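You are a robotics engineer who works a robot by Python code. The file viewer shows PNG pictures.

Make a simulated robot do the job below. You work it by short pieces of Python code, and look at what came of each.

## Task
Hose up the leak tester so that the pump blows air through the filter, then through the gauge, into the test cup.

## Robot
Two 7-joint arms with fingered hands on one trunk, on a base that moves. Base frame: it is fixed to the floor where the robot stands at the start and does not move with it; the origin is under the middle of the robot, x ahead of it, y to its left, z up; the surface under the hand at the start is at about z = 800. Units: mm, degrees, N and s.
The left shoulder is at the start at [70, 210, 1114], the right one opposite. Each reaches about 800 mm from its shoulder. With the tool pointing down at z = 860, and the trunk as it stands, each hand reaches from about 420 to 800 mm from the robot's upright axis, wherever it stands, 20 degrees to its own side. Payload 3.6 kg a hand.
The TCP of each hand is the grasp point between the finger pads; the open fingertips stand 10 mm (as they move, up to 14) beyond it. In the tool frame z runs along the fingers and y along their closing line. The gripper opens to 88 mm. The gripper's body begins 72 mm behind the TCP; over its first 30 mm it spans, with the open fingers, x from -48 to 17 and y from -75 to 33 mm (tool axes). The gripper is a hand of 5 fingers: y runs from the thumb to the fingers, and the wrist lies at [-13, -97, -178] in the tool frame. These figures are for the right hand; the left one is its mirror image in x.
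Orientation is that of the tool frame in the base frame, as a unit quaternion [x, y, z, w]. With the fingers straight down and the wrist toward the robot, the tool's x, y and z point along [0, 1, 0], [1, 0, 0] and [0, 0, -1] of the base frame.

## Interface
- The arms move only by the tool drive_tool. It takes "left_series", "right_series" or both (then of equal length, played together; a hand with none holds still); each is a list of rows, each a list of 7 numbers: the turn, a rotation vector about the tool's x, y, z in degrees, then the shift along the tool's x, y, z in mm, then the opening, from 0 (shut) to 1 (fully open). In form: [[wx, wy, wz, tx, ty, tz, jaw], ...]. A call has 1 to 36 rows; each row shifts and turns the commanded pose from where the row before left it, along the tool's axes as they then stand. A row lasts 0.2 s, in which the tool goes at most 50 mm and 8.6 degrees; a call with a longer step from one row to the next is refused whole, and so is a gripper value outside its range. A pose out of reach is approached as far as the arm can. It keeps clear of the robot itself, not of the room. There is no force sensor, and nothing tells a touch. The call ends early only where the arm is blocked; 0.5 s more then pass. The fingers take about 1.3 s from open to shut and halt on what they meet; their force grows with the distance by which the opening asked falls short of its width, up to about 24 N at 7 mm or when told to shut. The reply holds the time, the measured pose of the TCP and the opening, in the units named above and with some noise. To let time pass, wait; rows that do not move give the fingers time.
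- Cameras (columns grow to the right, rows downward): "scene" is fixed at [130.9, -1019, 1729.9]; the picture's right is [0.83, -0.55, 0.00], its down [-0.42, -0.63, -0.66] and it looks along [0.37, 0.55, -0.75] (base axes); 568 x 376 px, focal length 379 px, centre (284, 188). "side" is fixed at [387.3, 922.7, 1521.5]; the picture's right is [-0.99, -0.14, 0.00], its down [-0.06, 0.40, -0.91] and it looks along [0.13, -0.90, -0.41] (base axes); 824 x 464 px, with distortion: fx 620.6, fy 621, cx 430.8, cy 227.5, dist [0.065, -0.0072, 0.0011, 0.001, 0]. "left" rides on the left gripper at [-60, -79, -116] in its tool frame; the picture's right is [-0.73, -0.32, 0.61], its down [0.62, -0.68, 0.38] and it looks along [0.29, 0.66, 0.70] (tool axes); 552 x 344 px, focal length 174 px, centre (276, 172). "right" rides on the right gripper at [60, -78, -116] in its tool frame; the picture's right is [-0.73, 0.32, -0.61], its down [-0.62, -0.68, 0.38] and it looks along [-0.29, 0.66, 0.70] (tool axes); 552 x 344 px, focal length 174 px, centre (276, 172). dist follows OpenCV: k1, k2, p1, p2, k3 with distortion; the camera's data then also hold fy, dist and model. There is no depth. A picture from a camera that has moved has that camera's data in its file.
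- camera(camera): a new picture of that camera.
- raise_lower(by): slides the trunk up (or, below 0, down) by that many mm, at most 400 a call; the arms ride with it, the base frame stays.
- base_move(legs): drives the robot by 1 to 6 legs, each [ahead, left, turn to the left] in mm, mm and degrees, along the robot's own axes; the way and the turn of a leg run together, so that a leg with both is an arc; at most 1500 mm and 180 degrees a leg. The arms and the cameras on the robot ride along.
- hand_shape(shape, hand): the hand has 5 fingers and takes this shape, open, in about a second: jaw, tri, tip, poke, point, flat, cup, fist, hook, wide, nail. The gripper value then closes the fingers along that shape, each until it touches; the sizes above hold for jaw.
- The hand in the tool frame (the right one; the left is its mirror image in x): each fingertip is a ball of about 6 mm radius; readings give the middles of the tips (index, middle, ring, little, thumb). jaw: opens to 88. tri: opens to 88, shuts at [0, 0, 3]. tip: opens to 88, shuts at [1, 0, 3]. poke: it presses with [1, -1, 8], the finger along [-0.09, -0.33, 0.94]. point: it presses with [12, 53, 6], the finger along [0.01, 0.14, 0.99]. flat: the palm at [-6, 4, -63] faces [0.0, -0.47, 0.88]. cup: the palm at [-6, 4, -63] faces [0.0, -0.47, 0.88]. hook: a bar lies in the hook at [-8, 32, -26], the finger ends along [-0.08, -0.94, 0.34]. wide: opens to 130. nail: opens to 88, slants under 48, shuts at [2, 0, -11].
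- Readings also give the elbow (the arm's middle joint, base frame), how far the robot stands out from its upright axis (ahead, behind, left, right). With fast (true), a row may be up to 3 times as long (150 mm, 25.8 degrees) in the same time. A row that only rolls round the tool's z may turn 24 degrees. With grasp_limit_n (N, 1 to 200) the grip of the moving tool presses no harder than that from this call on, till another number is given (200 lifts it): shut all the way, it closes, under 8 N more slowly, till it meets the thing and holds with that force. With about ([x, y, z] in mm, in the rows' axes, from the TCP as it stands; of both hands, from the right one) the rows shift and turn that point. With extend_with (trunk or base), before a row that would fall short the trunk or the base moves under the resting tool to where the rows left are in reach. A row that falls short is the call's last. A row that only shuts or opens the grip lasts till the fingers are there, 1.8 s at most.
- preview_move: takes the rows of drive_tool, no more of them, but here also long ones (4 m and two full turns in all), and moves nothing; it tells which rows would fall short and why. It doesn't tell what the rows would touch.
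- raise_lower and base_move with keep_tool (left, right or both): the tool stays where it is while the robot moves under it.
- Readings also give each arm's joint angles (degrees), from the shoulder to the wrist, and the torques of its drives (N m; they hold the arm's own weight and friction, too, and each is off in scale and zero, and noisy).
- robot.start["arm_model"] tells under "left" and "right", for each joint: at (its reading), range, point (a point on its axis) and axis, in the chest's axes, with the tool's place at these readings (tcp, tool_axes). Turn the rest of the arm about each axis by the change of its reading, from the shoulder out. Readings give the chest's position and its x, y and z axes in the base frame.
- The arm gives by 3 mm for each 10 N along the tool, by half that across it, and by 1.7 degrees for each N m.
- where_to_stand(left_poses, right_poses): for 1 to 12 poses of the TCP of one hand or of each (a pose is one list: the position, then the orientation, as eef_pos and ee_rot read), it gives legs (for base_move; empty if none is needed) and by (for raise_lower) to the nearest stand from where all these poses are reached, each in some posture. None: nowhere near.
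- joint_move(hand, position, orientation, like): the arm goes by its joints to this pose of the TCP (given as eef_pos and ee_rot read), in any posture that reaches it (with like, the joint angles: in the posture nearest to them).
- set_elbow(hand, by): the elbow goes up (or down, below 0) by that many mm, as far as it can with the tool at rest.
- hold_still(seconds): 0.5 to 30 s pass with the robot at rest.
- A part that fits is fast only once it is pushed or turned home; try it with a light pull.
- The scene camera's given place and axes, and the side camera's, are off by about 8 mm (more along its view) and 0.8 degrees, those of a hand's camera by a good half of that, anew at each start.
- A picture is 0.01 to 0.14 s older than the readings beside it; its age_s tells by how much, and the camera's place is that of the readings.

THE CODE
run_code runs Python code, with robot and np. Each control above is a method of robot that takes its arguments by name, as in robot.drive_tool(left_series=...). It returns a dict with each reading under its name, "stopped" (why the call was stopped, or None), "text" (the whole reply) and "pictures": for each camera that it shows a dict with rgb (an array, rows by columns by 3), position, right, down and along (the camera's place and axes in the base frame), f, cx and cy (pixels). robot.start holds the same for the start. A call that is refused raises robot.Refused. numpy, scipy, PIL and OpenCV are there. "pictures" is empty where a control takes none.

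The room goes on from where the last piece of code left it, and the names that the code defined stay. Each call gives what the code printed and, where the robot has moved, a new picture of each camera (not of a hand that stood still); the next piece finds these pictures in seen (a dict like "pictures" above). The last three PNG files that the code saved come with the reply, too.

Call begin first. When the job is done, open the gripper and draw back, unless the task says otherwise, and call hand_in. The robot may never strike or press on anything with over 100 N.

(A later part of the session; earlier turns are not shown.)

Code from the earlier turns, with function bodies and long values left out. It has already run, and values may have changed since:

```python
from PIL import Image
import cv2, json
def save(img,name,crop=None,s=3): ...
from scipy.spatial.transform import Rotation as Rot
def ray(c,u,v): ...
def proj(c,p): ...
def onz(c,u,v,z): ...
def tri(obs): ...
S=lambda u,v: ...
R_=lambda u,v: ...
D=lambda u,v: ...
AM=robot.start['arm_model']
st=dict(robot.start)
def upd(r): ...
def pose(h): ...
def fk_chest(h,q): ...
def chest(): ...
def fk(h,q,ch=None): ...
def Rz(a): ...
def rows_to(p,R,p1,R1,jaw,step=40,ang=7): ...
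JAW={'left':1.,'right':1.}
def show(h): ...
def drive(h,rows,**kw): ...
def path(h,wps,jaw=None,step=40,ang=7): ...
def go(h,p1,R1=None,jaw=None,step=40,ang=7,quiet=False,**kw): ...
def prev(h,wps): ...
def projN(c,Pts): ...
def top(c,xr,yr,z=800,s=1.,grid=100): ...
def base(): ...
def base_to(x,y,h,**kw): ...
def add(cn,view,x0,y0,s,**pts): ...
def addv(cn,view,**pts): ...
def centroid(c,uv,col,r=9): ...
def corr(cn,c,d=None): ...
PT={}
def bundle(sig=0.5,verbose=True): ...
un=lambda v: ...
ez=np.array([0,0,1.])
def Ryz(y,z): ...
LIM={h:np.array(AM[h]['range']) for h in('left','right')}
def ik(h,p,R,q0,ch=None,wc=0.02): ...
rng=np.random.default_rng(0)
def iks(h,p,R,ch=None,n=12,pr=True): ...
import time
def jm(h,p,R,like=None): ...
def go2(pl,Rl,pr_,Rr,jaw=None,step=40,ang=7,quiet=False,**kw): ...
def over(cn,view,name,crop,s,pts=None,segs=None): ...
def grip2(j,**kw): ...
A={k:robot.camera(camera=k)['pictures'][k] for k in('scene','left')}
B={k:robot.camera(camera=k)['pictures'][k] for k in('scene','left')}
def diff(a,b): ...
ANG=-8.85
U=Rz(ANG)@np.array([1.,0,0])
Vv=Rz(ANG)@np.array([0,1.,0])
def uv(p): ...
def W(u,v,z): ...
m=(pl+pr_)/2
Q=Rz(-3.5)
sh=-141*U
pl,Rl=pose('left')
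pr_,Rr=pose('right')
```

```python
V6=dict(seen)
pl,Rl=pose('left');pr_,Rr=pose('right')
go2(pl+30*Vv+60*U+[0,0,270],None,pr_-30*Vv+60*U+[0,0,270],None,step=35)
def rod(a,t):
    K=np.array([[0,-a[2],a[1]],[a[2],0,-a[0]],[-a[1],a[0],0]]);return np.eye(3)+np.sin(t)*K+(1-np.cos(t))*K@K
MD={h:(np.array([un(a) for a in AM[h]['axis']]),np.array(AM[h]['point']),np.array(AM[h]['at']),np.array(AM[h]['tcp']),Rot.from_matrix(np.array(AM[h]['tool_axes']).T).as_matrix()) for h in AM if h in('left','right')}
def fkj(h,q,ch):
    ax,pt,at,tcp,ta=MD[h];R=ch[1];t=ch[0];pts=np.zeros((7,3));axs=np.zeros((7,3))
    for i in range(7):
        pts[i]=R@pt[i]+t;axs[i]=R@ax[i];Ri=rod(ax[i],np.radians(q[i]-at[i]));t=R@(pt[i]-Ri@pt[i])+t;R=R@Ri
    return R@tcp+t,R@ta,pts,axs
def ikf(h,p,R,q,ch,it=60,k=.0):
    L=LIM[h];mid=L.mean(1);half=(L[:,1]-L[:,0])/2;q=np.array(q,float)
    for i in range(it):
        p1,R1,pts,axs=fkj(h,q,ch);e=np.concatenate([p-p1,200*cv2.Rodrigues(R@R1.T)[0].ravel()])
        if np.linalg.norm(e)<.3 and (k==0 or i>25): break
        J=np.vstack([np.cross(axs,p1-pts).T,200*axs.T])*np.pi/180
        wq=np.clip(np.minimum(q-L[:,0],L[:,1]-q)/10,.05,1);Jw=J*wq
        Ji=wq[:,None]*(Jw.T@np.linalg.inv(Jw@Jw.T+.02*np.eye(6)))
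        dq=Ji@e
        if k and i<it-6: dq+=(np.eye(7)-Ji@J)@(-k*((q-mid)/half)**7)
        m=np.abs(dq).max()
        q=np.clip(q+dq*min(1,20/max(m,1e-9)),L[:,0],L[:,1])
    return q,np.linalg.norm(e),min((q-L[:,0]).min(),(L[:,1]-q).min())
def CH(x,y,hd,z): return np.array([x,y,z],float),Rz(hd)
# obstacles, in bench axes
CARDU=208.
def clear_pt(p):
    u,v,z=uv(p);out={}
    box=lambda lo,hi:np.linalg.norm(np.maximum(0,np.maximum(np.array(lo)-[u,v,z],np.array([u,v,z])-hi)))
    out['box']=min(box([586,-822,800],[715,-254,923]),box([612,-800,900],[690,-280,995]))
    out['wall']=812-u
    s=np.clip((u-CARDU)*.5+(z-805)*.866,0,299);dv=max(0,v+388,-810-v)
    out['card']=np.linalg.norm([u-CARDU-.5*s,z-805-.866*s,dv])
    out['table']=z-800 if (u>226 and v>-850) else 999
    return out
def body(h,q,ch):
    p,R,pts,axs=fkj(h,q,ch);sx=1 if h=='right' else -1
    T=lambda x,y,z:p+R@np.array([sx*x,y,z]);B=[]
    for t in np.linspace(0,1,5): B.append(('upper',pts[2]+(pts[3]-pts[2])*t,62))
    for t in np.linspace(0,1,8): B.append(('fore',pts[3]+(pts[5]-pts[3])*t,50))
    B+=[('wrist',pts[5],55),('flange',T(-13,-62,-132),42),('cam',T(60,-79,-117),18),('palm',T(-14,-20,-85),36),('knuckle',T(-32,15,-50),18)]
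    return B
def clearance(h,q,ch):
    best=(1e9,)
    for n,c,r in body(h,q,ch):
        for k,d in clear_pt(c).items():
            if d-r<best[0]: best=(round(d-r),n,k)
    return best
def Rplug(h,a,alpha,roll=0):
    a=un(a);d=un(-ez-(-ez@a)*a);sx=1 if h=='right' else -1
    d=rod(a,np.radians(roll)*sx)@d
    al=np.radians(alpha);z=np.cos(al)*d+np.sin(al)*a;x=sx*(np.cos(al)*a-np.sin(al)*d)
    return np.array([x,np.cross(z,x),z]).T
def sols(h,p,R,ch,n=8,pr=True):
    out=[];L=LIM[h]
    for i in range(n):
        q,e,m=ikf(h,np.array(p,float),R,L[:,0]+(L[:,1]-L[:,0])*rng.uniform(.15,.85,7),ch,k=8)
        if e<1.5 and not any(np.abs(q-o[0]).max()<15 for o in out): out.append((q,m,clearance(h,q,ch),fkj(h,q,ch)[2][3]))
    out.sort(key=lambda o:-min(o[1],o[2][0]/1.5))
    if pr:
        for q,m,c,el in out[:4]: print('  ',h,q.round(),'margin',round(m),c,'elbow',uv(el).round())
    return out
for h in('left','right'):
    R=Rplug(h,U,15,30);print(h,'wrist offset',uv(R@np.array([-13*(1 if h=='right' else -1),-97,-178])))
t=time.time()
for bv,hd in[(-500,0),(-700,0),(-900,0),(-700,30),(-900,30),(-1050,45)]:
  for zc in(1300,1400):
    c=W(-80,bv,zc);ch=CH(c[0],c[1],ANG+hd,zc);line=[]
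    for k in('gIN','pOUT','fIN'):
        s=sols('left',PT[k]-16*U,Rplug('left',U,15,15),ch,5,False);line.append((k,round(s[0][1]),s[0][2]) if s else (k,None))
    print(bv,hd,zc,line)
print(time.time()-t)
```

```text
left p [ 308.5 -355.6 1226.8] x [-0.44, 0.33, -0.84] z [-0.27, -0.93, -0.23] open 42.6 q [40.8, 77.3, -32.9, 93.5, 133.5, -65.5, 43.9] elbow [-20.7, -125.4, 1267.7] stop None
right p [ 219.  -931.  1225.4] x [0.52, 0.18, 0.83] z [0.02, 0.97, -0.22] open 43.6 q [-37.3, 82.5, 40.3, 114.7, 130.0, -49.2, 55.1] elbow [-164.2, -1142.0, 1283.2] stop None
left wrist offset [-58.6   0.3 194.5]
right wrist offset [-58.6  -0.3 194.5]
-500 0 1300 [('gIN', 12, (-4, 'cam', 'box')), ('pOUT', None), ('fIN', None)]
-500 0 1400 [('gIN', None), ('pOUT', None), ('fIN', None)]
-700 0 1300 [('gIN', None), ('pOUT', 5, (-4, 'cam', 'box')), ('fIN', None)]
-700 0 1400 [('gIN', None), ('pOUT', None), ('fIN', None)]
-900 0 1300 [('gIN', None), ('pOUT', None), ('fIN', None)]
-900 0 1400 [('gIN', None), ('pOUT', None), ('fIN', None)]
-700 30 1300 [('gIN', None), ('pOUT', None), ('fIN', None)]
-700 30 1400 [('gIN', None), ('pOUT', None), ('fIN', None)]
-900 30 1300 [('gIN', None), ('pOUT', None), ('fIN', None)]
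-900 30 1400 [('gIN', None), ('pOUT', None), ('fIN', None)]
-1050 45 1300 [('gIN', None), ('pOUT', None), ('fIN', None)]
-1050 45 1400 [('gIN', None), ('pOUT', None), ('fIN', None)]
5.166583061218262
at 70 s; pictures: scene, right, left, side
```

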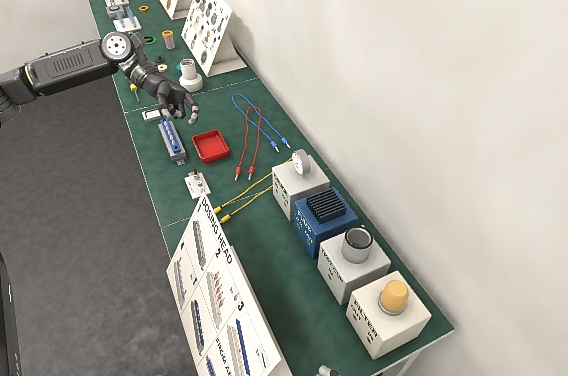

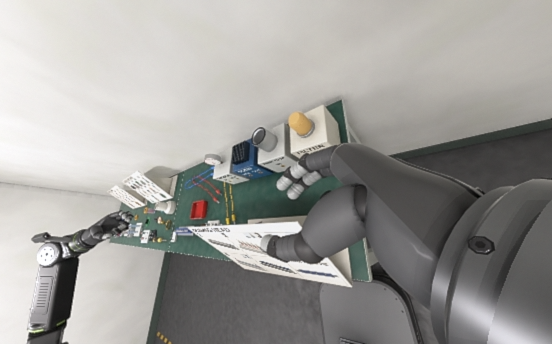

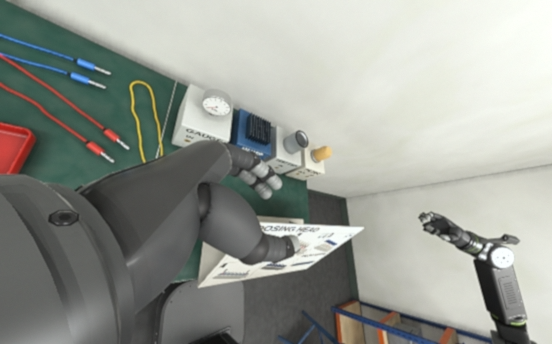

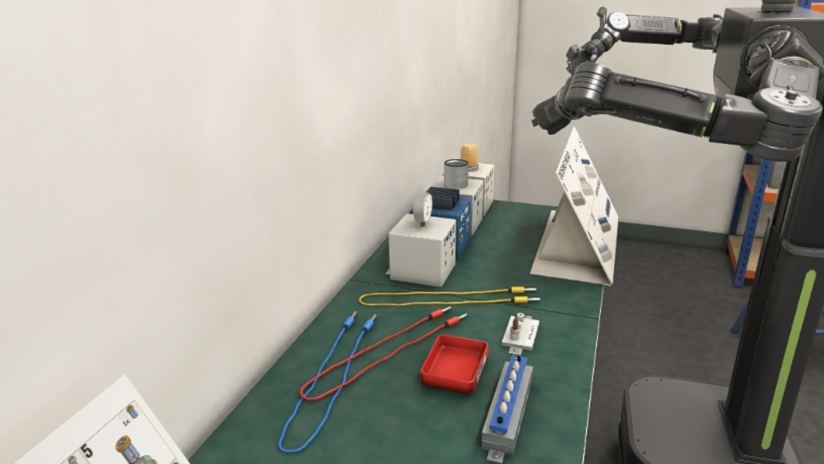

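```python
V7=dict(seen)
for al,ro in((20,30),):
 for bu,hd in[(-80,-30),(-80,-50),(0,0),(0,-20)]:
  for dv in(-350,-200,-50,100):
    line=[]
    for zc in(1250,1350):
        c=W(bu,uv(PT['pOUT'])[1]+dv,zc);ch=CH(c[0],c[1],ANG+hd,zc)
        s=sols('left',PT['pOUT']-16*U,Rplug('left',U,al,ro),ch,6,False);line.append((zc,s[0][0].round().tolist(),round(s[0][1]),s[0][2]) if s else None)
    print(bu,hd,dv,line)
save(V6['right'],'a.png',(280,0,480,344),4)
save(V7['side'],'b.png',(560,260,824,464),4)
```

```text
-80 -30 -350 [(1250, [59.0, 86.0, -99.0, 77.0, -102.0, 40.0, -46.0], 41, (8, 'cam', 'box')), (1350, [49.0, 17.0, 106.0, 57.0, -47.0, -53.0, 41.0], 28, (8, 'cam', 'box'))]
-80 -30 -200 [(1250, [55.0, 75.0, -87.0, 89.0, -120.0, 56.0, -21.0], 25, (8, 'cam', 'box')), (1350, [57.0, -5.0, 105.0, 71.0, 126.0, 48.0, -131.0], 18, (8, 'cam', 'box'))]
-80 -30 -50 [(1250, [68.0, 56.0, -98.0, 87.0, -121.0, 65.0, -6.0], 16, (8, 'cam', 'box')), (1350, [70.0, -15.0, 122.0, 68.0, -81.0, -31.0, 68.0], 8, (8, 'cam', 'box'))]
-80 -30 100 [(1250, [74.0, 31.0, -105.0, 68.0, -114.0, 68.0, -1.0], 13, (8, 'cam', 'box')), (1350, [64.0, 19.0, -109.0, 44.0, -111.0, 55.0, -7.0], 26, (8, 'cam', 'box'))]
-80 -50 -350 [(1250, [22.0, 103.0, -98.0, 78.0, -54.0, 11.0, -71.0], 44, (8, 'cam', 'box')), (1350, [44.0, 81.0, -138.0, 58.0, -151.0, -9.0, 40.0], 9, (9, 'cam', 'box'))]
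-80 -50 -200 [(1250, [81.0, 104.0, -125.0, 96.0, 62.0, -43.0, 162.0], 10, (8, 'cam', 'box')), (1350, [-37.0, 67.0, -1.0, 79.0, 51.0, -44.0, 155.0], 17, (8, 'cam', 'box'))]
-80 -50 -50 [(1250, [66.0, 86.0, -105.0, 100.0, -122.0, 56.0, 2.0], 25, (8, 'cam', 'box')), (1350, [71.0, 69.0, -132.0, 83.0, 57.0, -37.0, -165.0], 7, (9, 'cam', 'box'))]
-80 -50 100 [(1250, [89.0, -12.0, 130.0, 89.0, 90.0, 32.0, -105.0], 11, (8, 'cam', 'box')), (1350, [70.0, -10.0, 123.0, 71.0, 96.0, 32.0, -96.0], 13, (8, 'cam', 'box'))]
0 0 -350 [(1250, [86.0, -15.0, 127.0, 79.0, -78.0, -39.0, 26.0], 8, (8, 'cam', 'box')), (1350, [70.0, -10.0, 123.0, 59.0, -75.0, -34.0, 34.0], 13, (8, 'cam', 'box'))]
0 0 -200 [(1250, [82.0, 36.0, -119.0, 85.0, -116.0, 55.0, -14.0], 26, (8, 'cam', 'box')), (1350, [68.0, 28.0, -116.0, 67.0, -120.0, 47.0, -17.0], 31, (8, 'cam', 'box'))]
0 0 -50 [(1250, [85.0, 11.0, -126.0, 76.0, -107.0, 57.0, -2.0], 21, (8, 'cam', 'box')), (1350, [68.0, 6.0, -120.0, 56.0, -115.0, 52.0, -8.0], 27, (8, 'cam', 'box'))]
0 0 100 [(1250, [72.0, -12.0, -109.0, 46.0, -112.0, 69.0, -10.0], 11, (8, 'cam', 'box')), None]
0 -20 -350 [(1250, [45.0, 84.0, -81.0, 93.0, -119.0, 47.0, -34.0], 34, (8, 'cam', 'box')), (1350, [42.0, 71.0, -90.0, 76.0, -122.0, 35.0, -31.0], 42, (8, 'cam', 'box'))]
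0 -20 -200 [(1250, [93.0, -15.0, 136.0, 103.0, -60.0, -34.0, 15.0], 8, (8, 'cam', 'box')), (1350, [27.0, 57.0, -61.0, 86.0, 38.0, -60.0, 160.0], 12, (8, 'cam', 'box'))]
0 -20 -50 [(1250, [92.0, 38.0, -135.0, 98.0, 64.0, -55.0, -165.0], 7, (9, 'cam', 'box')), (1350, [68.0, 36.0, -118.0, 80.0, -127.0, 54.0, 10.0], 27, (8, 'cam', 'box'))]
0 -20 100 [(1250, [80.0, 18.0, -115.0, 77.0, -113.0, 68.0, 12.0], 13, (8, 'cam', 'box')), (1350, [60.0, 13.0, -103.0, 57.0, -126.0, 64.0, 3.0], 17, (8, 'cam', 'box'))]
at 70 s; pictures: a.png, b.png
```

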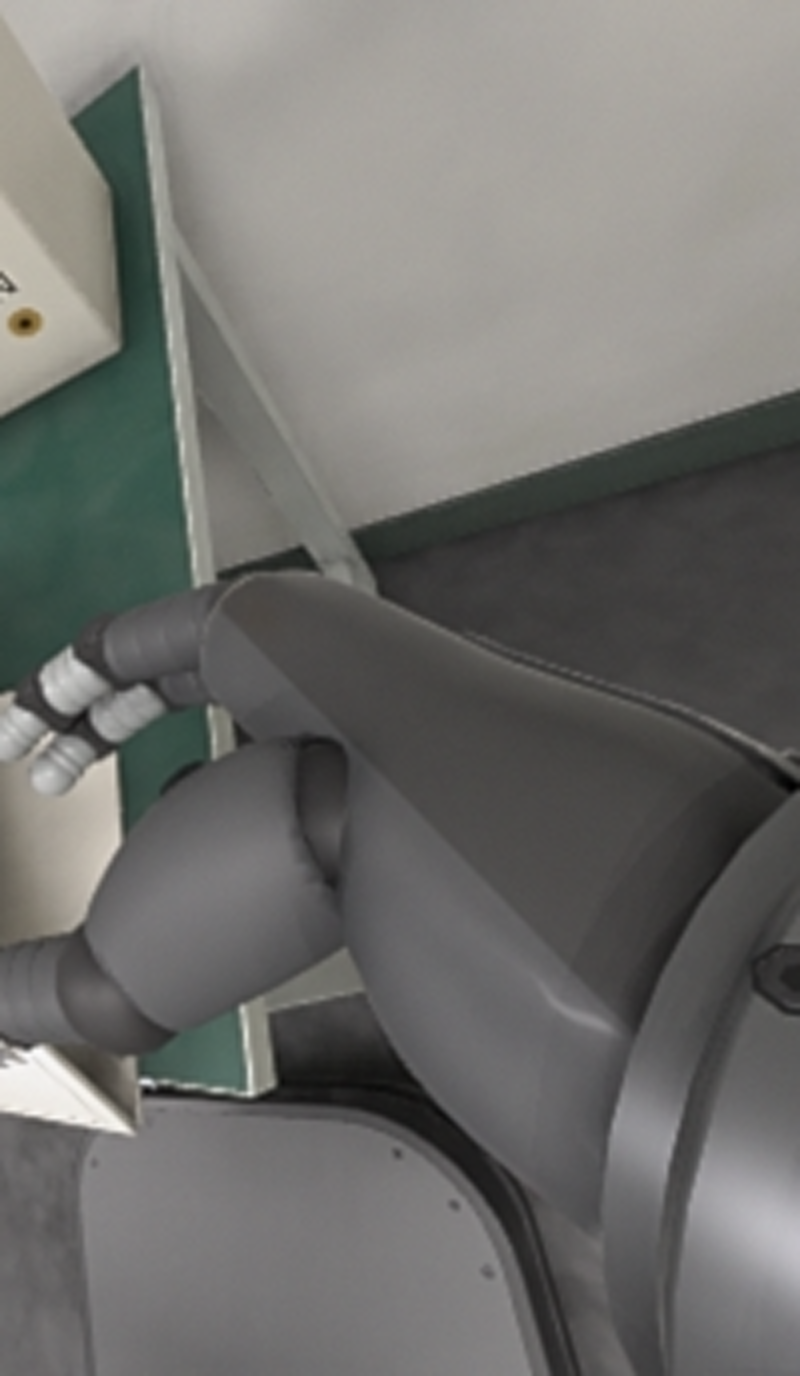

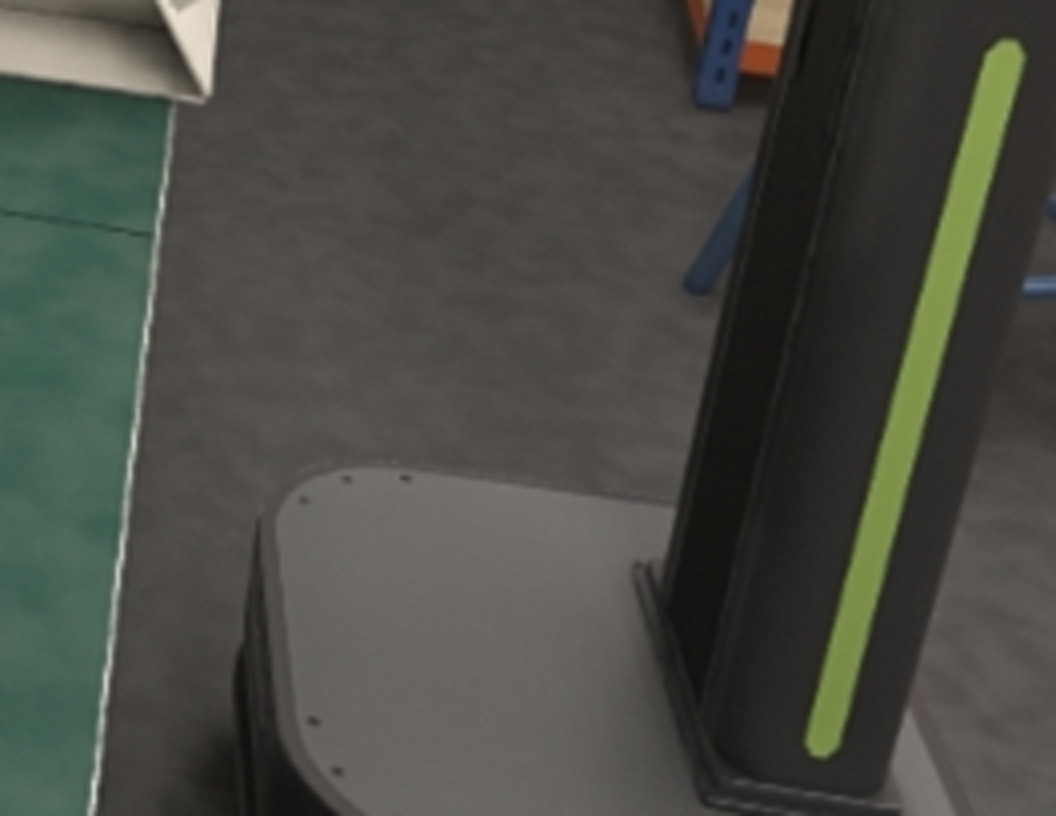

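```python
print('base uv',uv([*base()[:2],0]))
p,R=pose('right')
wp=[(W(200,-1060,1150),R),(W(200,-1060,800),R)]
r=prev('right',wp)
if 'short' not in r['text']:
    drive('right',path('right',wp));show('right')
```

```text
base uv [-101.3 -644.6    0. ]
right hand would fall short: row 5 (row 5: joint 6 at its end (1 is at the shoulder); short by 6.0 mm and 0.0 degrees; the last pose is in reach with the trunk moved by -100.0 mm; with extend_with the robot looks for a place from which the rows are in reach)
right fingertips at the last pose, as now bent (base frame): [[64.0, -1079.0, 792.0], [56.0, -1082.0, 778.0], [20.0, -1128.0, 795.0], [14.0, -1135.0, 790.0], [12.0, -1074.0, 814.0]]
at 70 s; pictures: scene, side
```

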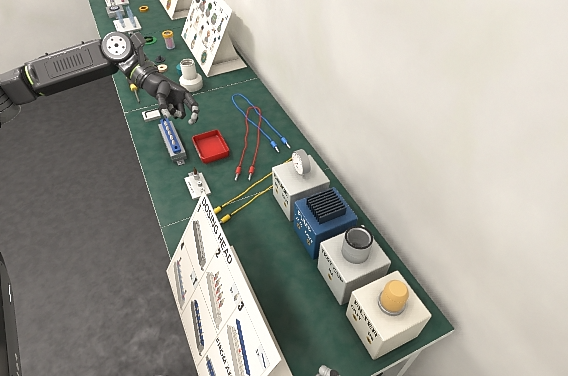

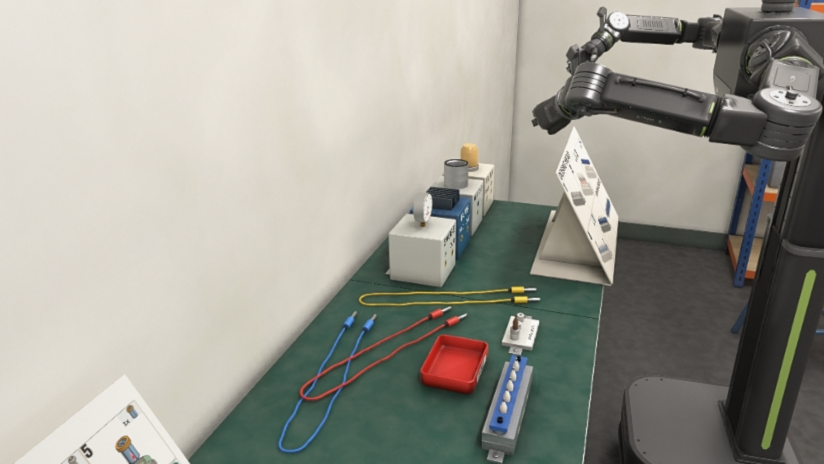

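```python
p,R=pose('right')
Rn=Rot.from_rotvec(U*np.radians(-20)).as_matrix()@R
wp=[(W(220,-1020,1150),R),(W(150,-1000,950),Rn),(W(90,-960,740),Rn)]
r=prev('right',wp)
if 'short' not in r['text']:
    drive('right',path('right',wp));show('right')
```

```text
every row is in reach
right fingertips at the last pose, as now bent (base frame): [[-30.0, -966.0, 730.0], [-38.0, -973.0, 719.0], [-73.0, -1011.0, 752.0], [-79.0, -1018.0, 749.0], [-81.0, -953.0, 751.0]]
right p [ -55.4 -962.   737.8] x [0.56, 0.44, 0.7] z [0.01, 0.84, -0.54] open 43.6 q [-36.6, 20.9, 21.6, 74.6, 93.7, -58.2, -21.2] elbow [-300.4, -945.7, 1070.7] stop None
at 74 s; pictures: scene, right, side
```

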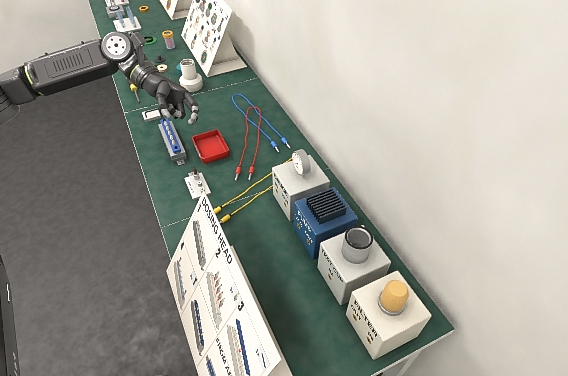

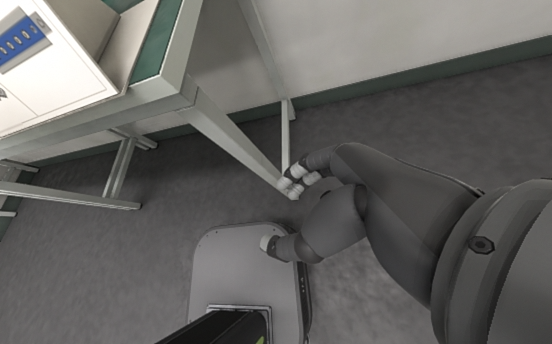

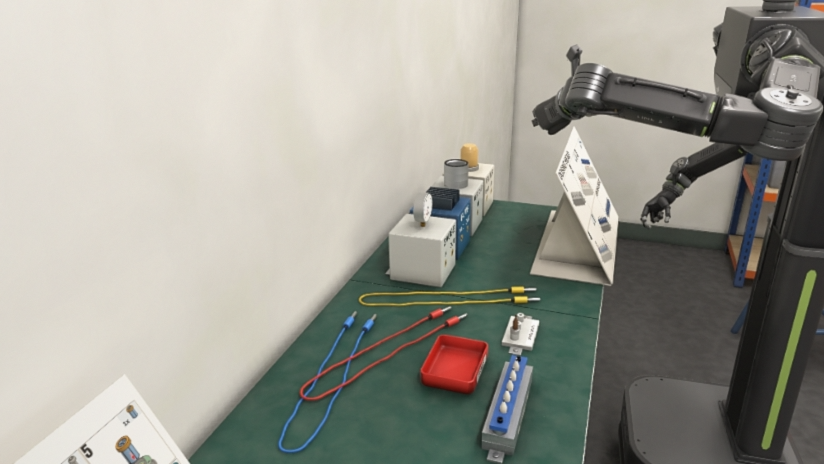

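```python
V8=dict(seen);c=corr('right',V8['right'])
save(V8['right'],'a.png',(0,60,340,344),4)
for n,(u,v) in dict(legFL=(139,207),legRL=(156,145),legRR=(293,118),legFR=(296,198),legfar=(14,214)).items(): print(n,uv(onz(c,u,v,0)))
cs=corr('side',V7['side'])
for n,(a,b_) in dict(s1=((217,232),(560+313/4,260+721/4)),).items(): print(n,uv(tri([(c,*a),(cs,*b_)])[0]),tri([(c,*a),(cs,*b_)])[1])
for z in(200,240,280): print(z,[uv(onz(c,u,v,z)).round().tolist() for u,v in[(245,222),(191,270),(200,238),(310,290)]],uv(onz(cs,560+260/4,260+560/4,z)),uv(onz(cs,560+500/4,260+480/4,z)))
```

```text
legFL [266.2 369.2   0. ]
legRL [781.7 370.    0. ]
legRR [ 763.4 -807.     0. ]
legFR [ 258.6 -808.1    0. ]
legfar [ 280.5 2307.8    0. ]
s1 [  84.7 -524.7  246.4] [0.2, 0.4]
200 [[127.0, -627.0, 200.0], [-69.0, -378.0, 200.0], [61.0, -401.0, 200.0], [-99.0, -889.0, 200.0]] [ 118.4 -751.5  200. ] [ -68.2 -918.4  200. ]
240 [[124.0, -649.0, 240.0], [-61.0, -415.0, 240.0], [62.0, -437.0, 240.0], [-89.0, -896.0, 240.0]] [ 121.8 -699.4  240. ] [ -59.1 -861.3  240. ]
280 [[120.0, -671.0, 280.0], [-52.0, -451.0, 280.0], [62.0, -472.0, 280.0], [-79.0, -903.0, 280.0]] [ 125.3 -647.4  280. ] [ -50.  -804.3  280. ]
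at 74 s; pictures: a.png
```

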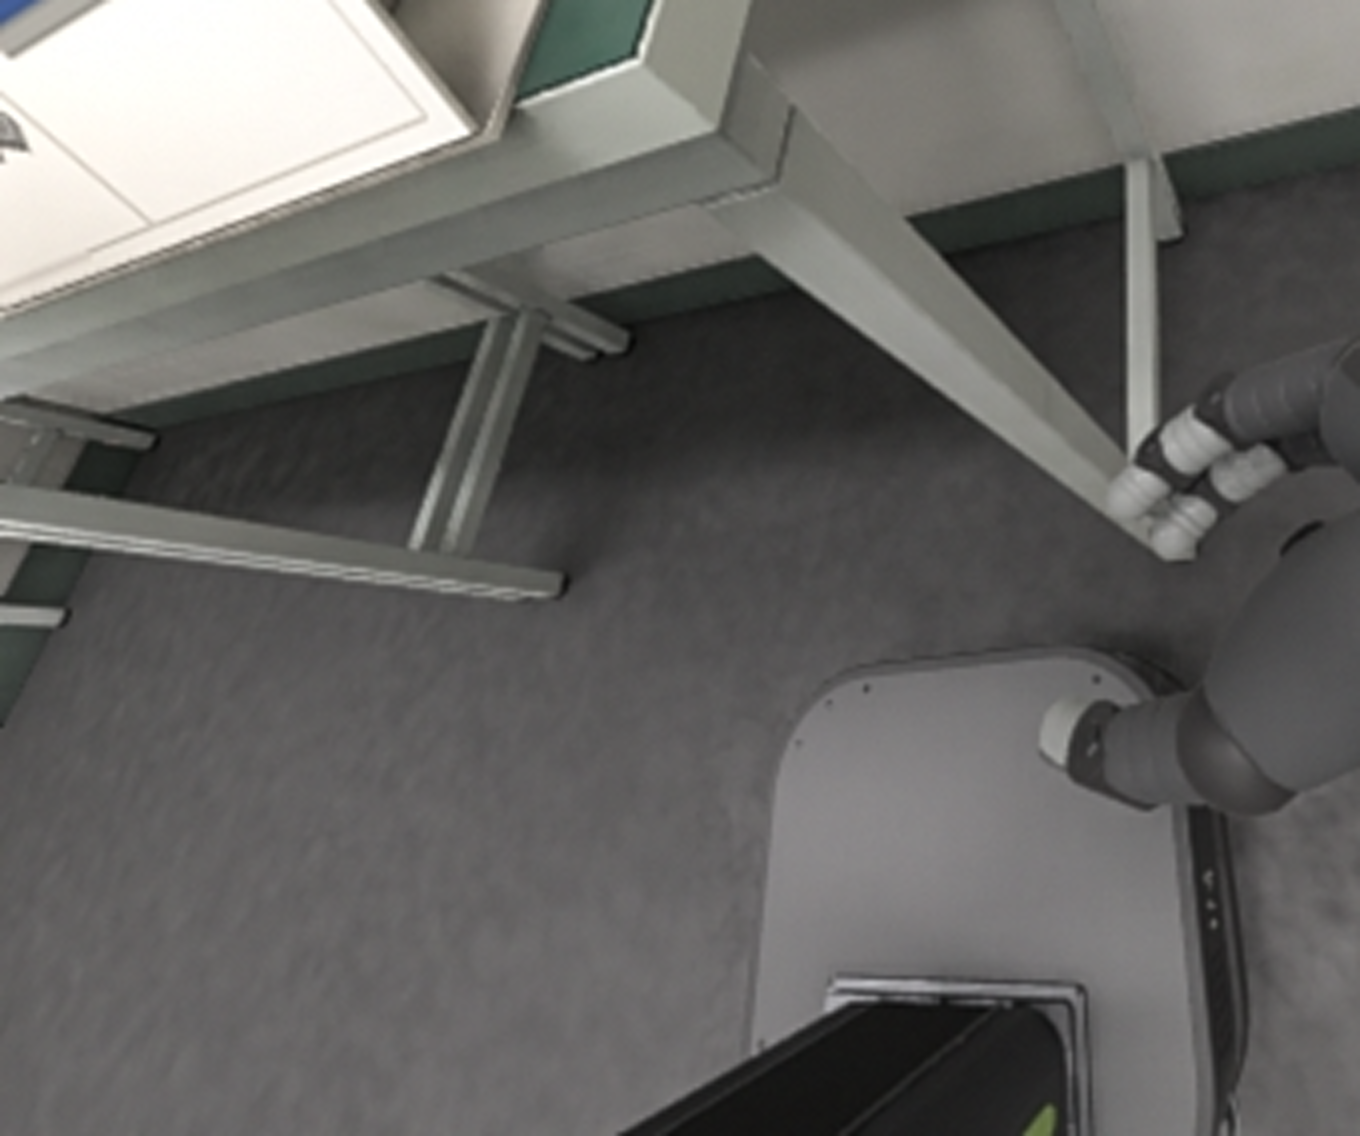

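```python
p,R=pose('right')
Rh=Rot.from_rotvec(U*np.radians(20)).as_matrix()@R
drive('right',path('right',[(W(150,-1000,950),R),(W(200,-1020,1200),Rh)]));show('right')
def stand(u,v,hd,zc):
    c=W(u,v,zc);return CH(c[0],c[1],ANG+hd,zc)
ay=un([-.98,-.17,0])
for nm,p,R,sts in[('pick y2',PT['y2'],Rplug('left',ay,20,0),[(-60,-350,0),(-60,-450,-15),(-70,-550,-30),(-70,-350,-30)]),
   ('gIN',PT['gIN']-16*U,Rplug('left',U,20,20),[(-70,-550,-30),(-70,-650,-30),(-70,-650,-45)])]:
    for s_ in sts:
        print(nm,s_);sols('left',p,R,stand(*s_,1314),10)
```

```text
right p [   42.6 -1038.8  1199.9] x [0.52, 0.18, 0.84] z [0.03, 0.97, -0.23] open 43.6 q [-60.6, 50.3, 72.8, 113.2, 132.9, -80.9, 37.3] elbow [-311.0, -1077.2, 1221.6] stop None
pick y2 (-60, -350, 0)
   left [ 51.  22. -88.  52. -63.  48. 120.] margin 33 (24, 'knuckle', 'table') elbow [ 238.  -51. 1129.]
   left [  56.   22. -100.   52.  131.  -43.  -65.] margin 33 (24, 'knuckle', 'table') elbow [ 251.  -52. 1146.]
   left [ 34.  15. -45.  52.  79. -66. -57.] margin 15 (24, 'knuckle', 'table') elbow [ 195.  -80. 1077.]
   left [ 73. -18. 146.  52.  96.  63.  63.] margin 1 (24, 'knuckle', 'table') elbow [ 284. -219. 1204.]
pick y2 (-60, -450, -15)
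   left [ 32.  52. -67.  67. -61.  49. 112.] margin 32 (24, 'knuckle', 'table') elbow [ 236.  -77. 1144.]
   left [ 16.  43. -32.  67.  94. -64. -63.] margin 17 (24, 'knuckle', 'table') elbow [ 197.  -97. 1094.]
   left [ 46.  54. -91.  67. -42.  42. 105.] margin 39 (24, 'knuckle', 'table') elbow [ 262.  -79. 1172.]
   left [ 74.   3. 144.  67. 101.  75.  44.] margin 3 (24, 'knuckle', 'table') elbow [ 345. -306. 1206.]
pick y2 (-70, -550, -30)
   left [ -7.  65. -29.  60. 133. -58. -89.] margin 23 (24, 'knuckle', 'table') elbow [ 237. -170. 1169.]
   left [ -5.  66. -33.  60. -44.  57.  90.] margin 24 (24, 'knuckle', 'table') elbow [ 242. -170. 1173.]
   left [-13.  54.  -3.  60. 110. -68. -82.] margin 13 (24, 'knuckle', 'table') elbow [ 207. -181. 1129.]
pick y2 (-70, -350, -30)
   left [ 28.  62. -71.  79. -53.  32. 118.] margin 49 (24, 'knuckle', 'table') elbow [ 298.  -21. 1168.]
   left [  5.  52. -32.  79. -80.  47. 129.] margin 34 (24, 'knuckle', 'table') elbow [ 247.  -21. 1115.]
   left [ -2.  37.  -7.  79.  80. -64. -51.] margin 17 (24, 'knuckle', 'table') elbow [ 202.  -53. 1066.]
   left [  2.  48. -24.  79.  94. -52. -51.] margin 29 (24, 'knuckle', 'table') elbow [ 233.  -27. 1100.]
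gIN (-70, -550, -30)
   left [ 72.   1. 122.  80. -65. -33.  32.] margin 24 (8, 'cam', 'box') elbow [ 358. -516. 1203.]
   left [  61.   -3.  108.   80.  121.   44. -139.] margin 20 (8, 'cam', 'box') elbow [ 329. -525. 1159.]
   left [   1.   54.  -13.   80. -150.   71.  -44.] margin 10 (8, 'cam', 'box') elbow [ 244. -206. 1129.]
   left [ 47.  -5.  89.  80. -49. -56.  52.] margin 18 (-27, 'fore', 'card') elbow [ 290. -514. 1105.]
gIN (-70, -650, -30)
   left [ 70.  18. 127.  70. -66. -34.  22.] margin 20 (8, 'cam', 'box') elbow [ 380. -530. 1203.]
   left [  43.   78.  -90.   70. -119.   40.  -33.] margin 41 (8, 'cam', 'box') elbow [ 297. -279. 1245.]
   left [  -1.   70.  -27.   70. -131.   52.  -45.] margin 29 (8, 'cam', 'box') elbow [ 257. -268. 1194.]
   left [ 51.  10. 100.  70. -48. -52.  39.] margin 29 (-11, 'fore', 'card') elbow [ 331. -545. 1122.]
gIN (-70, -650, -45)
   left [  -9.   91.  -61.   73. -112.   21.  -21.] margin 52 (8, 'cam', 'box') elbow [ 352. -338. 1289.]
   left [ 60.  33. 129.  73. -55. -42.  16.] margin 18 (8, 'cam', 'box') elbow [ 402. -559. 1175.]
   left [  50.   91. -119.   73.   68.  -21.  159.] margin 13 (8, 'cam', 'box') elbow [ 350. -337. 1288.]
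   left [  35.   22.  105.   73.  145.   61. -141.] margin 19 (-35, 'fore', 'card') elbow [ 334. -557. 1086.]
at 77 s; pictures: scene, right, side
```

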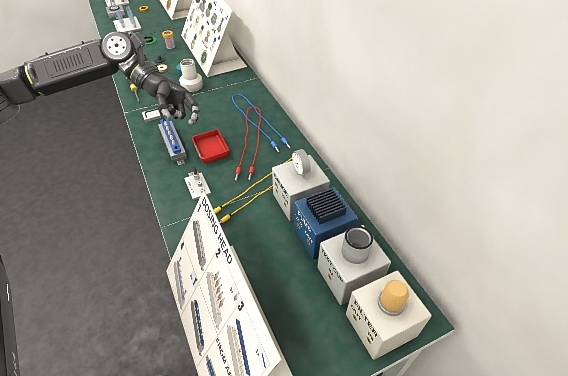

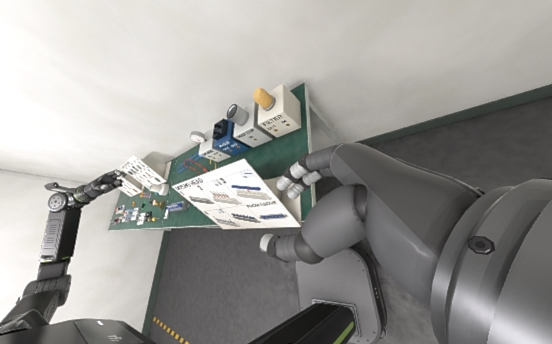

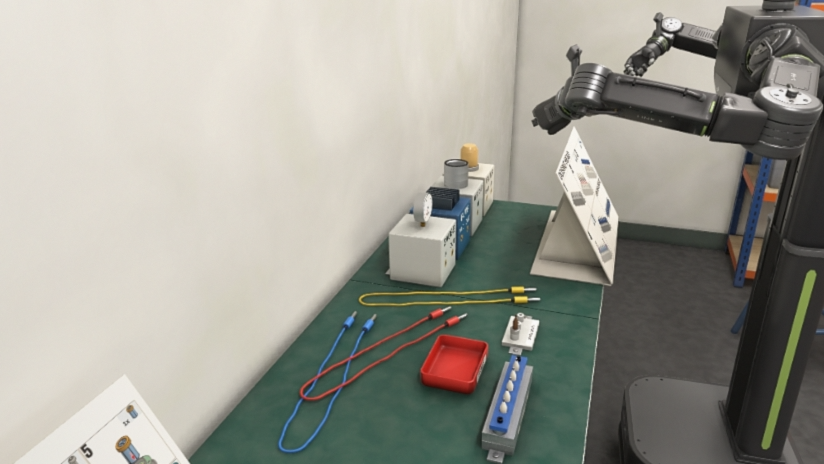

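```python
def stand_to(u,v,hd,**kw):
    c=W(u,v,0);r=base_to(c[0],c[1],ANG+hd,**kw);print('stand',uv([*base()[:2],0]),round(base()[2]-ANG,1));return r
stand_to(-70,-620,-30)
ch=chest()
Rins=Rplug('left',U,20,20)
s=sols('left',W(470,-330,1080),Rins,ch,14)
show('left')
```

```text
base [-166.1 -602.8  -38.1] None
stand [ -71.4 -621.2    0. ] -29.2
   left [113.  -4. 117. 126. -73. -39.  -1.] margin 18 (98, 'knuckle', 'card') elbow [ 346. -608. 1422.]
   left [  22.  116.  -50.  126. -111.   62.  -18.] margin 18 (98, 'knuckle', 'card') elbow [ 211. -206. 1426.]
   left [  -4.  130.  -40.  126. -107.   42.  -10.] margin 17 (98, 'knuckle', 'card') elbow [ 244. -270. 1496.]
   left [  38.  111.  -60.  126. -114.   69.  -22.] margin 12 (98, 'knuckle', 'card') elbow [ 200. -190. 1393.]
left p [ 406.6 -664.  1226.8] x [-0.18, 0.52, -0.84] z [-0.75, -0.62, -0.22] open 42.6 q [40.4, 77.0, -33.1, 93.2, 133.5, -65.4, 43.4] elbow [260.5, -293.9, 1268.2] stop None
at 80 s; pictures: scene, right, left, side
```

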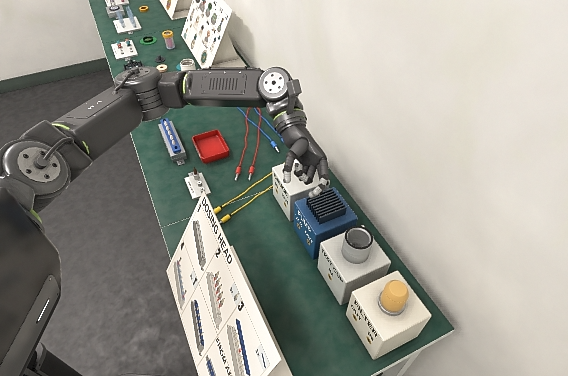

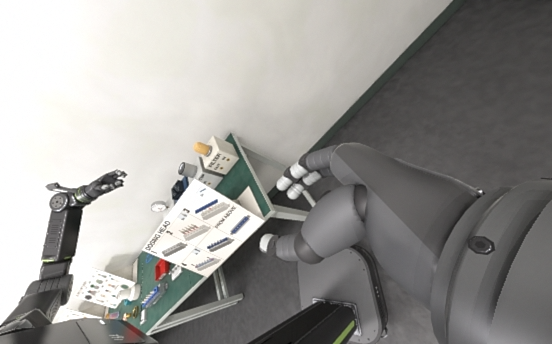

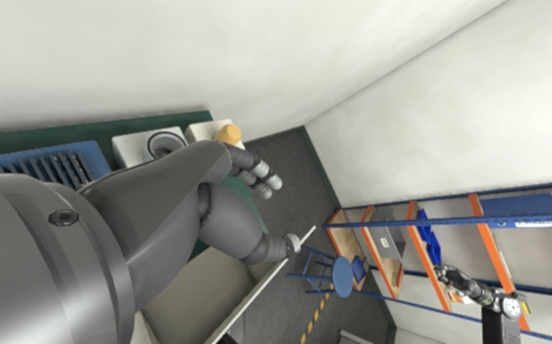

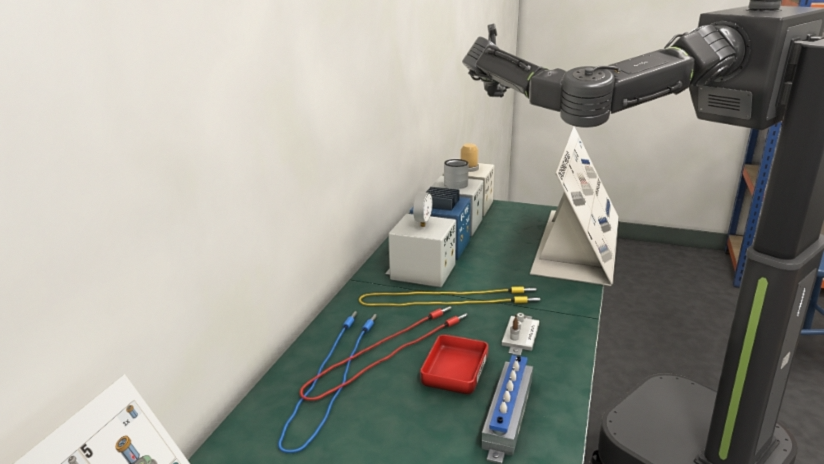

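```python
def jclear(h,q0,q1,ch):
    best=(1e9,)
    for t in np.linspace(0,1,25):
        q=np.array(q0)*(1-t)+np.array(q1)*t;c=clearance(h,q,ch);p=fkj(h,q,ch)[0]
        c2=min((round(d-60),'tcp',k) for k,d in clear_pt(p).items())
        best=min(best,c,c2)
    return best
def safe_jm(h,p,R,seed,minc=60):
    ch=chest();q,e,m=ikf(h,np.array(p,float),R,seed,ch,k=4);c=jclear(h,st[h+'_joint angles'],q,ch)
    print('target q',q.round(),'err',round(e,1),'margin',round(m),'clear',c)
    if e<2 and c[0]>minc: return jm(h,p,R,q)
    print('NOT MOVED')
safe_jm('left',W(520,-250,1200),Rplug('left',Rz(-45)@U,20,0),[20,110,-55,100,-100,55,10]);
```

```text
target q [  25.  135.  -55.  115. -104.   31.  -79.] err 0.0 margin 12 clear (74, 'tcp', 'wall')
left p [ 475.9 -327.8 1199.8] x [-0.55, 0.76, -0.34] z [0.2, -0.28, -0.94] open 42.7 q [25.2, 135.2, -55.7, 114.7, -103.1, 30.1, -80.2] elbow [110.3, -252.8, 1501.4] stop None
at 85 s; pictures: scene, left, side
```

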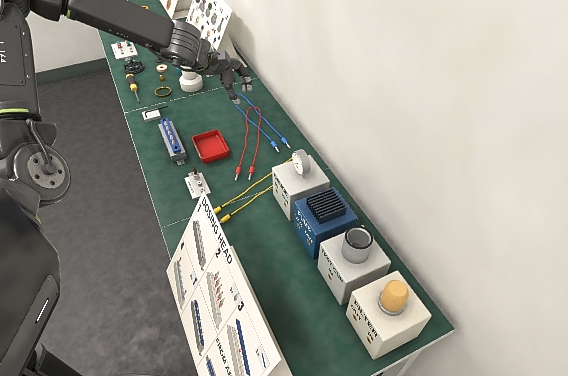

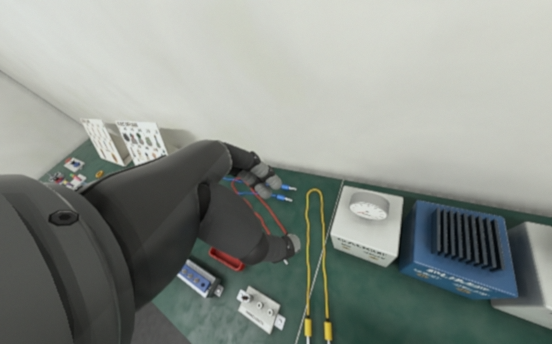

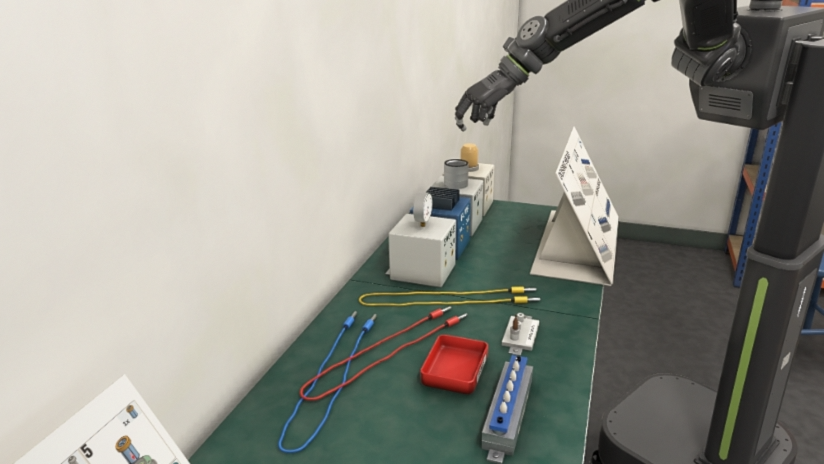

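```python
V9=dict(seen)
p,R=pose('left')
safe_jm('left',p,R,[25,130,-55,115,77,-30,100]);
```

```text
target q [ 32. 131. -56. 115.  75. -37.  97.] err 0.0 margin 16 clear (166, 'tcp', 'box')
left p [ 477.  -327.7 1199.7] x [-0.56, 0.75, -0.35] z [0.2, -0.28, -0.94] open 42.7 q [34.8, 130.7, -57.3, 114.7, 74.9, -38.1, 96.5] elbow [99.5, -226.1, 1473.6] stop None
at 88 s; pictures: scene, side
```

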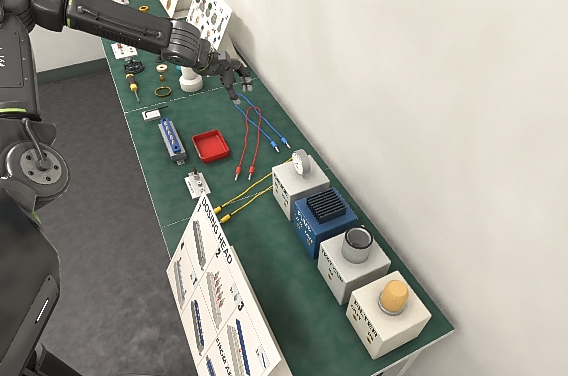

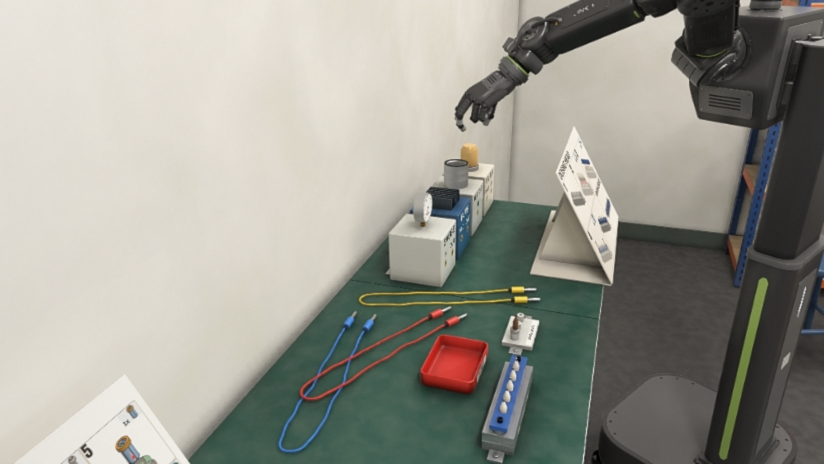

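```python
def simpath(h,wps,q=None,ch=None):
    ch=ch or chest();q=np.array(st[h+'_joint angles'] if q is None else q,float);p,R=fkj(h,q,ch)[:2];best=(1e9,);mm=1e9;em=0
    for p1,R1 in wps:
        p1=np.array(p1,float);R1=R if R1 is None else R1;rv=Rot.from_matrix(R.T@R1).as_rotvec()
        n=int(max(2,np.linalg.norm(p1-p)/25,np.degrees(np.linalg.norm(rv))/6))
        for t in np.linspace(0,1,n+1)[1:]:
            q,e,m=ikf(h,p+(p1-p)*t,R@Rot.from_rotvec(rv*t).as_matrix(),q,ch,it=25);best=min(best,clearance(h,q,ch));mm=min(mm,m);em=max(em,e)
        p,R=p1,R1
    return dict(q=q.round().tolist(),clear=best,margin=round(mm),err=round(em,1))
def gog(h,p1,R1=None,minc=5,chunk=4,step=30,ang=7,jaw=None,quiet=False):
    if jaw is not None: JAW[h]=jaw
    s=simpath(h,[(p1,R1)])
    if s['clear'][0]<minc or s['err']>3: print('NOT MOVED',s);return False
    rows=path(h,[(p1,R1)],None,step,ang)
    for i in range(0,len(rows),chunk):
        r=drive(h,rows[i:i+chunk]);c=clearance(h,st[h+'_joint angles'],chest())
        if r['stopped'] or c[0]<minc: print('HALT',c,r['stopped']);show(h);return False
    if not quiet: p,R=pose(h);print(h,'uv',uv(p),'err',uv(p-p1),'q',np.round(st[h+'_joint angles']).tolist(),c)
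    return True
def cam(k): return robot.camera(camera=k)['pictures'][k]
def rect(cn,view,c0,e1,e2,half=(16,16),s=6):
    c=corr(cn,view);a=np.arange(-half[0],half[0],1/s)+.5/s;b_=np.arange(-half[1],half[1],1/s)+.5/s
    A_,B_=np.meshgrid(a,b_);u,v=projN(c,c0+A_[...,None]*e1+B_[...,None]*e2)
    return cv2.remap(c['rgb'],(u-.5).astype('f4'),(v-.5).astype('f4'),cv2.INTER_CUBIC),A_,B_
SV=[]
JAW['left']=.36
for p_,yaw,al,ro in[(W(480,-230,930),-45,20,0),(W(510,-215,865),-75,15,0),(W(490,-270,870),-20,30,10),(W(535,-284,855),0,20,20),(W(510,-380,880),-10,30,30),(W(510,-440,865),-30,25,10)]:
    if not gog('left',p_,Rplug('left',Rz(yaw)@U,al,ro)): break
    upd(robot.hold_still(seconds=.5));SV.append(cam('left'))
im=[v['rgb'] for v in SV]+[np.zeros((344,552,3),'u1')]*(6-len(SV))
Image.fromarray(np.vstack([np.hstack(im[i:i+2]) for i in(0,2,4)])).save('a.png')
```

```text
left uv [ 478.9 -228.9  929.9] err [-1.1  1.1 -0.1] q [56.0, 104.0, -111.0, 104.0, 4.0, -32.0, 152.0] (93, 'wrist', 'card')
NOT MOVED {'q': [86.0, 92.0, -147.0, 81.0, -38.0, -9.0, 172.0], 'clear': (88, 'palm', 'box'), 'margin': 0, 'err': np.float64(12.4)}
at 92 s; pictures: scene, left, side, a.png
```

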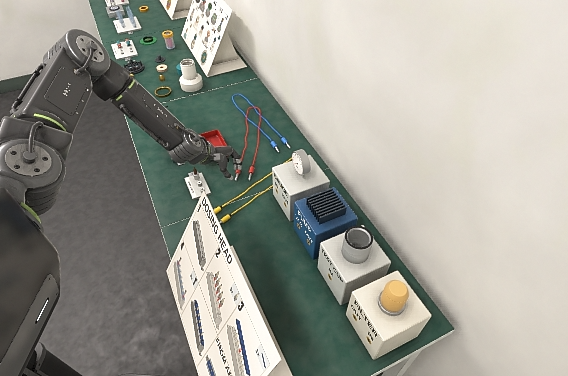

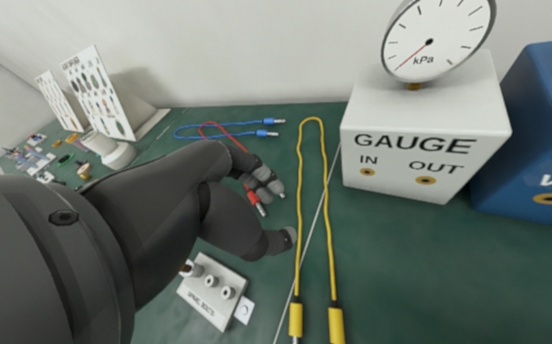

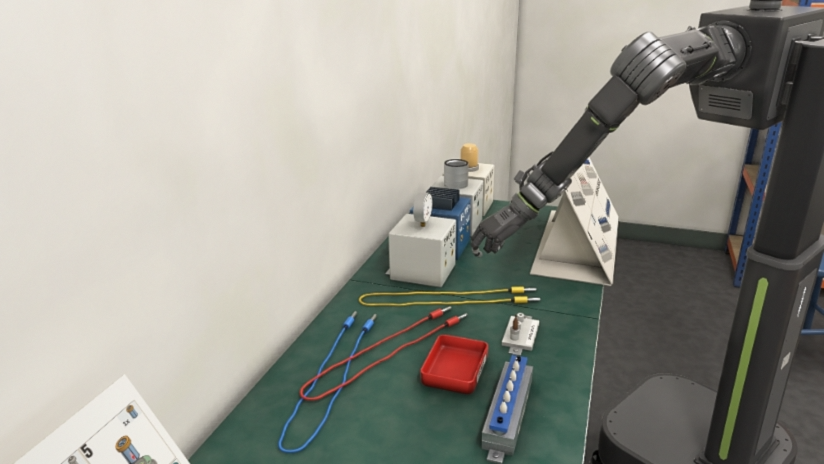

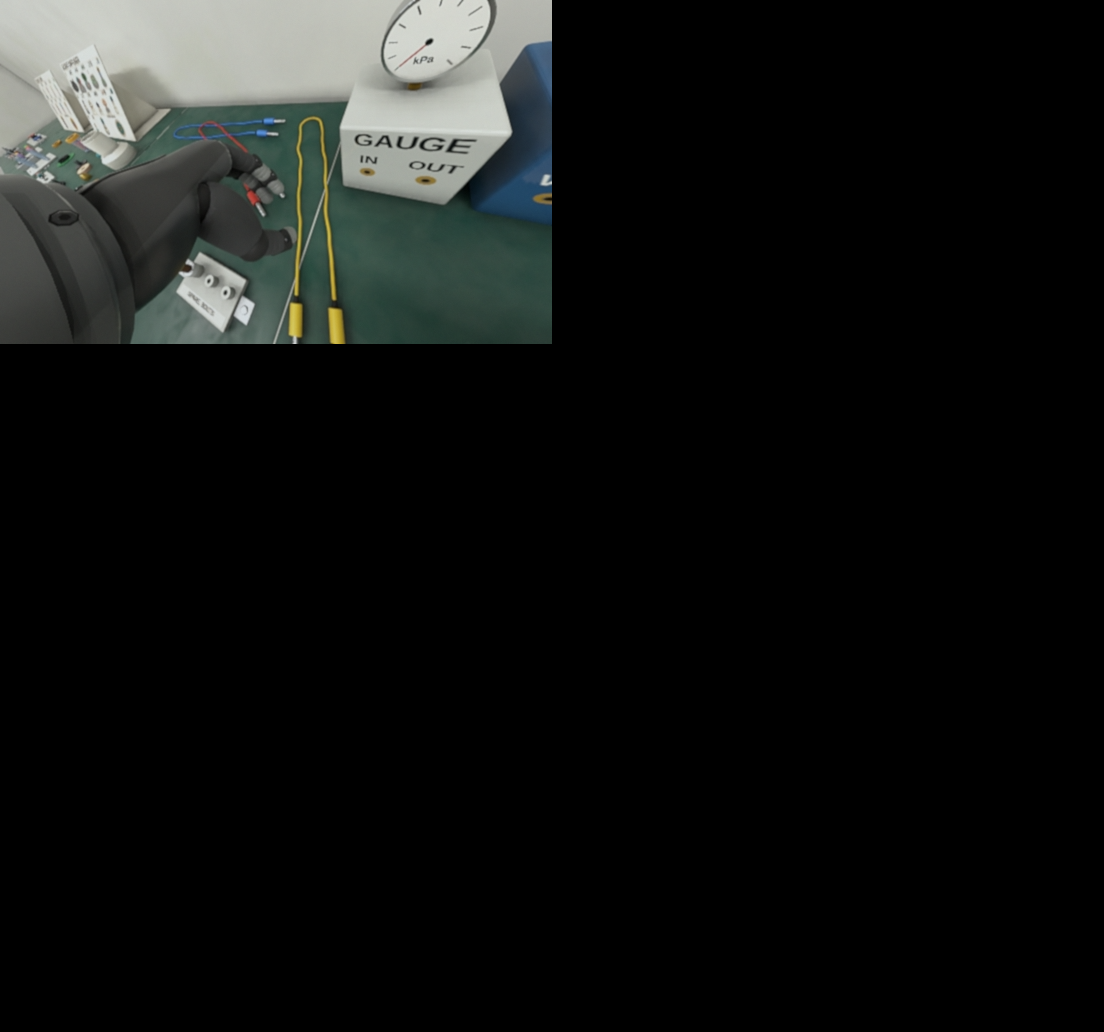

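```python
for p_,yaw,al,ro in[(W(490,-270,880),-25,25,25),(W(510,-215,865),-75,10,35),(W(500,-260,850),-40,20,45),(W(535,-284,855),0,20,25),(W(510,-380,880),-10,30,35),(W(520,-440,865),-30,20,30)]:
    if not gog('left',p_,Rplug('left',Rz(yaw)@U,al,ro)): break
    upd(robot.hold_still(seconds=.5));SV.append(cam('left'))
im=[v['rgb'] for v in SV[1:]]+[np.zeros((344,552,3),'u1')]*(7-len(SV))
Image.fromarray(np.vstack([np.hstack(im[i:i+2]) for i in(0,2,4)])).save('a.png')
```

```text
left uv [ 491.9 -272.1  879.6] err [ 1.9 -2.1 -0.4] q [52.0, 94.0, -108.0, 93.0, 42.0, -21.0, 150.0] (84, 'knuckle', 'table')
left uv [ 508.1 -213.6  865.7] err [-1.9  1.4  0.7] q [45.0, 75.0, -96.0, 42.0, 136.0, -48.0, -2.0] (64, 'palm', 'box')
left uv [ 499.8 -261.3  849.9] err [-0.2 -1.3 -0.1] q [37.0, 79.0, -94.0, 55.0, 150.0, -38.0, 32.0] (46, 'knuckle', 'table')
left uv [ 534.  -284.1  855.2] err [-1.  -0.1  0.2] q [54.0, 82.0, -104.0, 83.0, 58.0, -37.0, 157.0] (46, 'cam', 'box')
left uv [ 510.  -377.9  880.1] err [0.  2.1 0.1] q [-9.0, 83.0, -37.0, 101.0, 37.0, -37.0, 172.0] (9, 'wrist', 'card')
left uv [ 519.2 -438.7  863.6] err [-0.8  1.3 -1.4] q [8.0, 72.0, -40.0, 94.0, 50.0, -49.0, 128.0] (14, 'fore', 'card')
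at 110 s; pictures: scene, left, side, a.png
```

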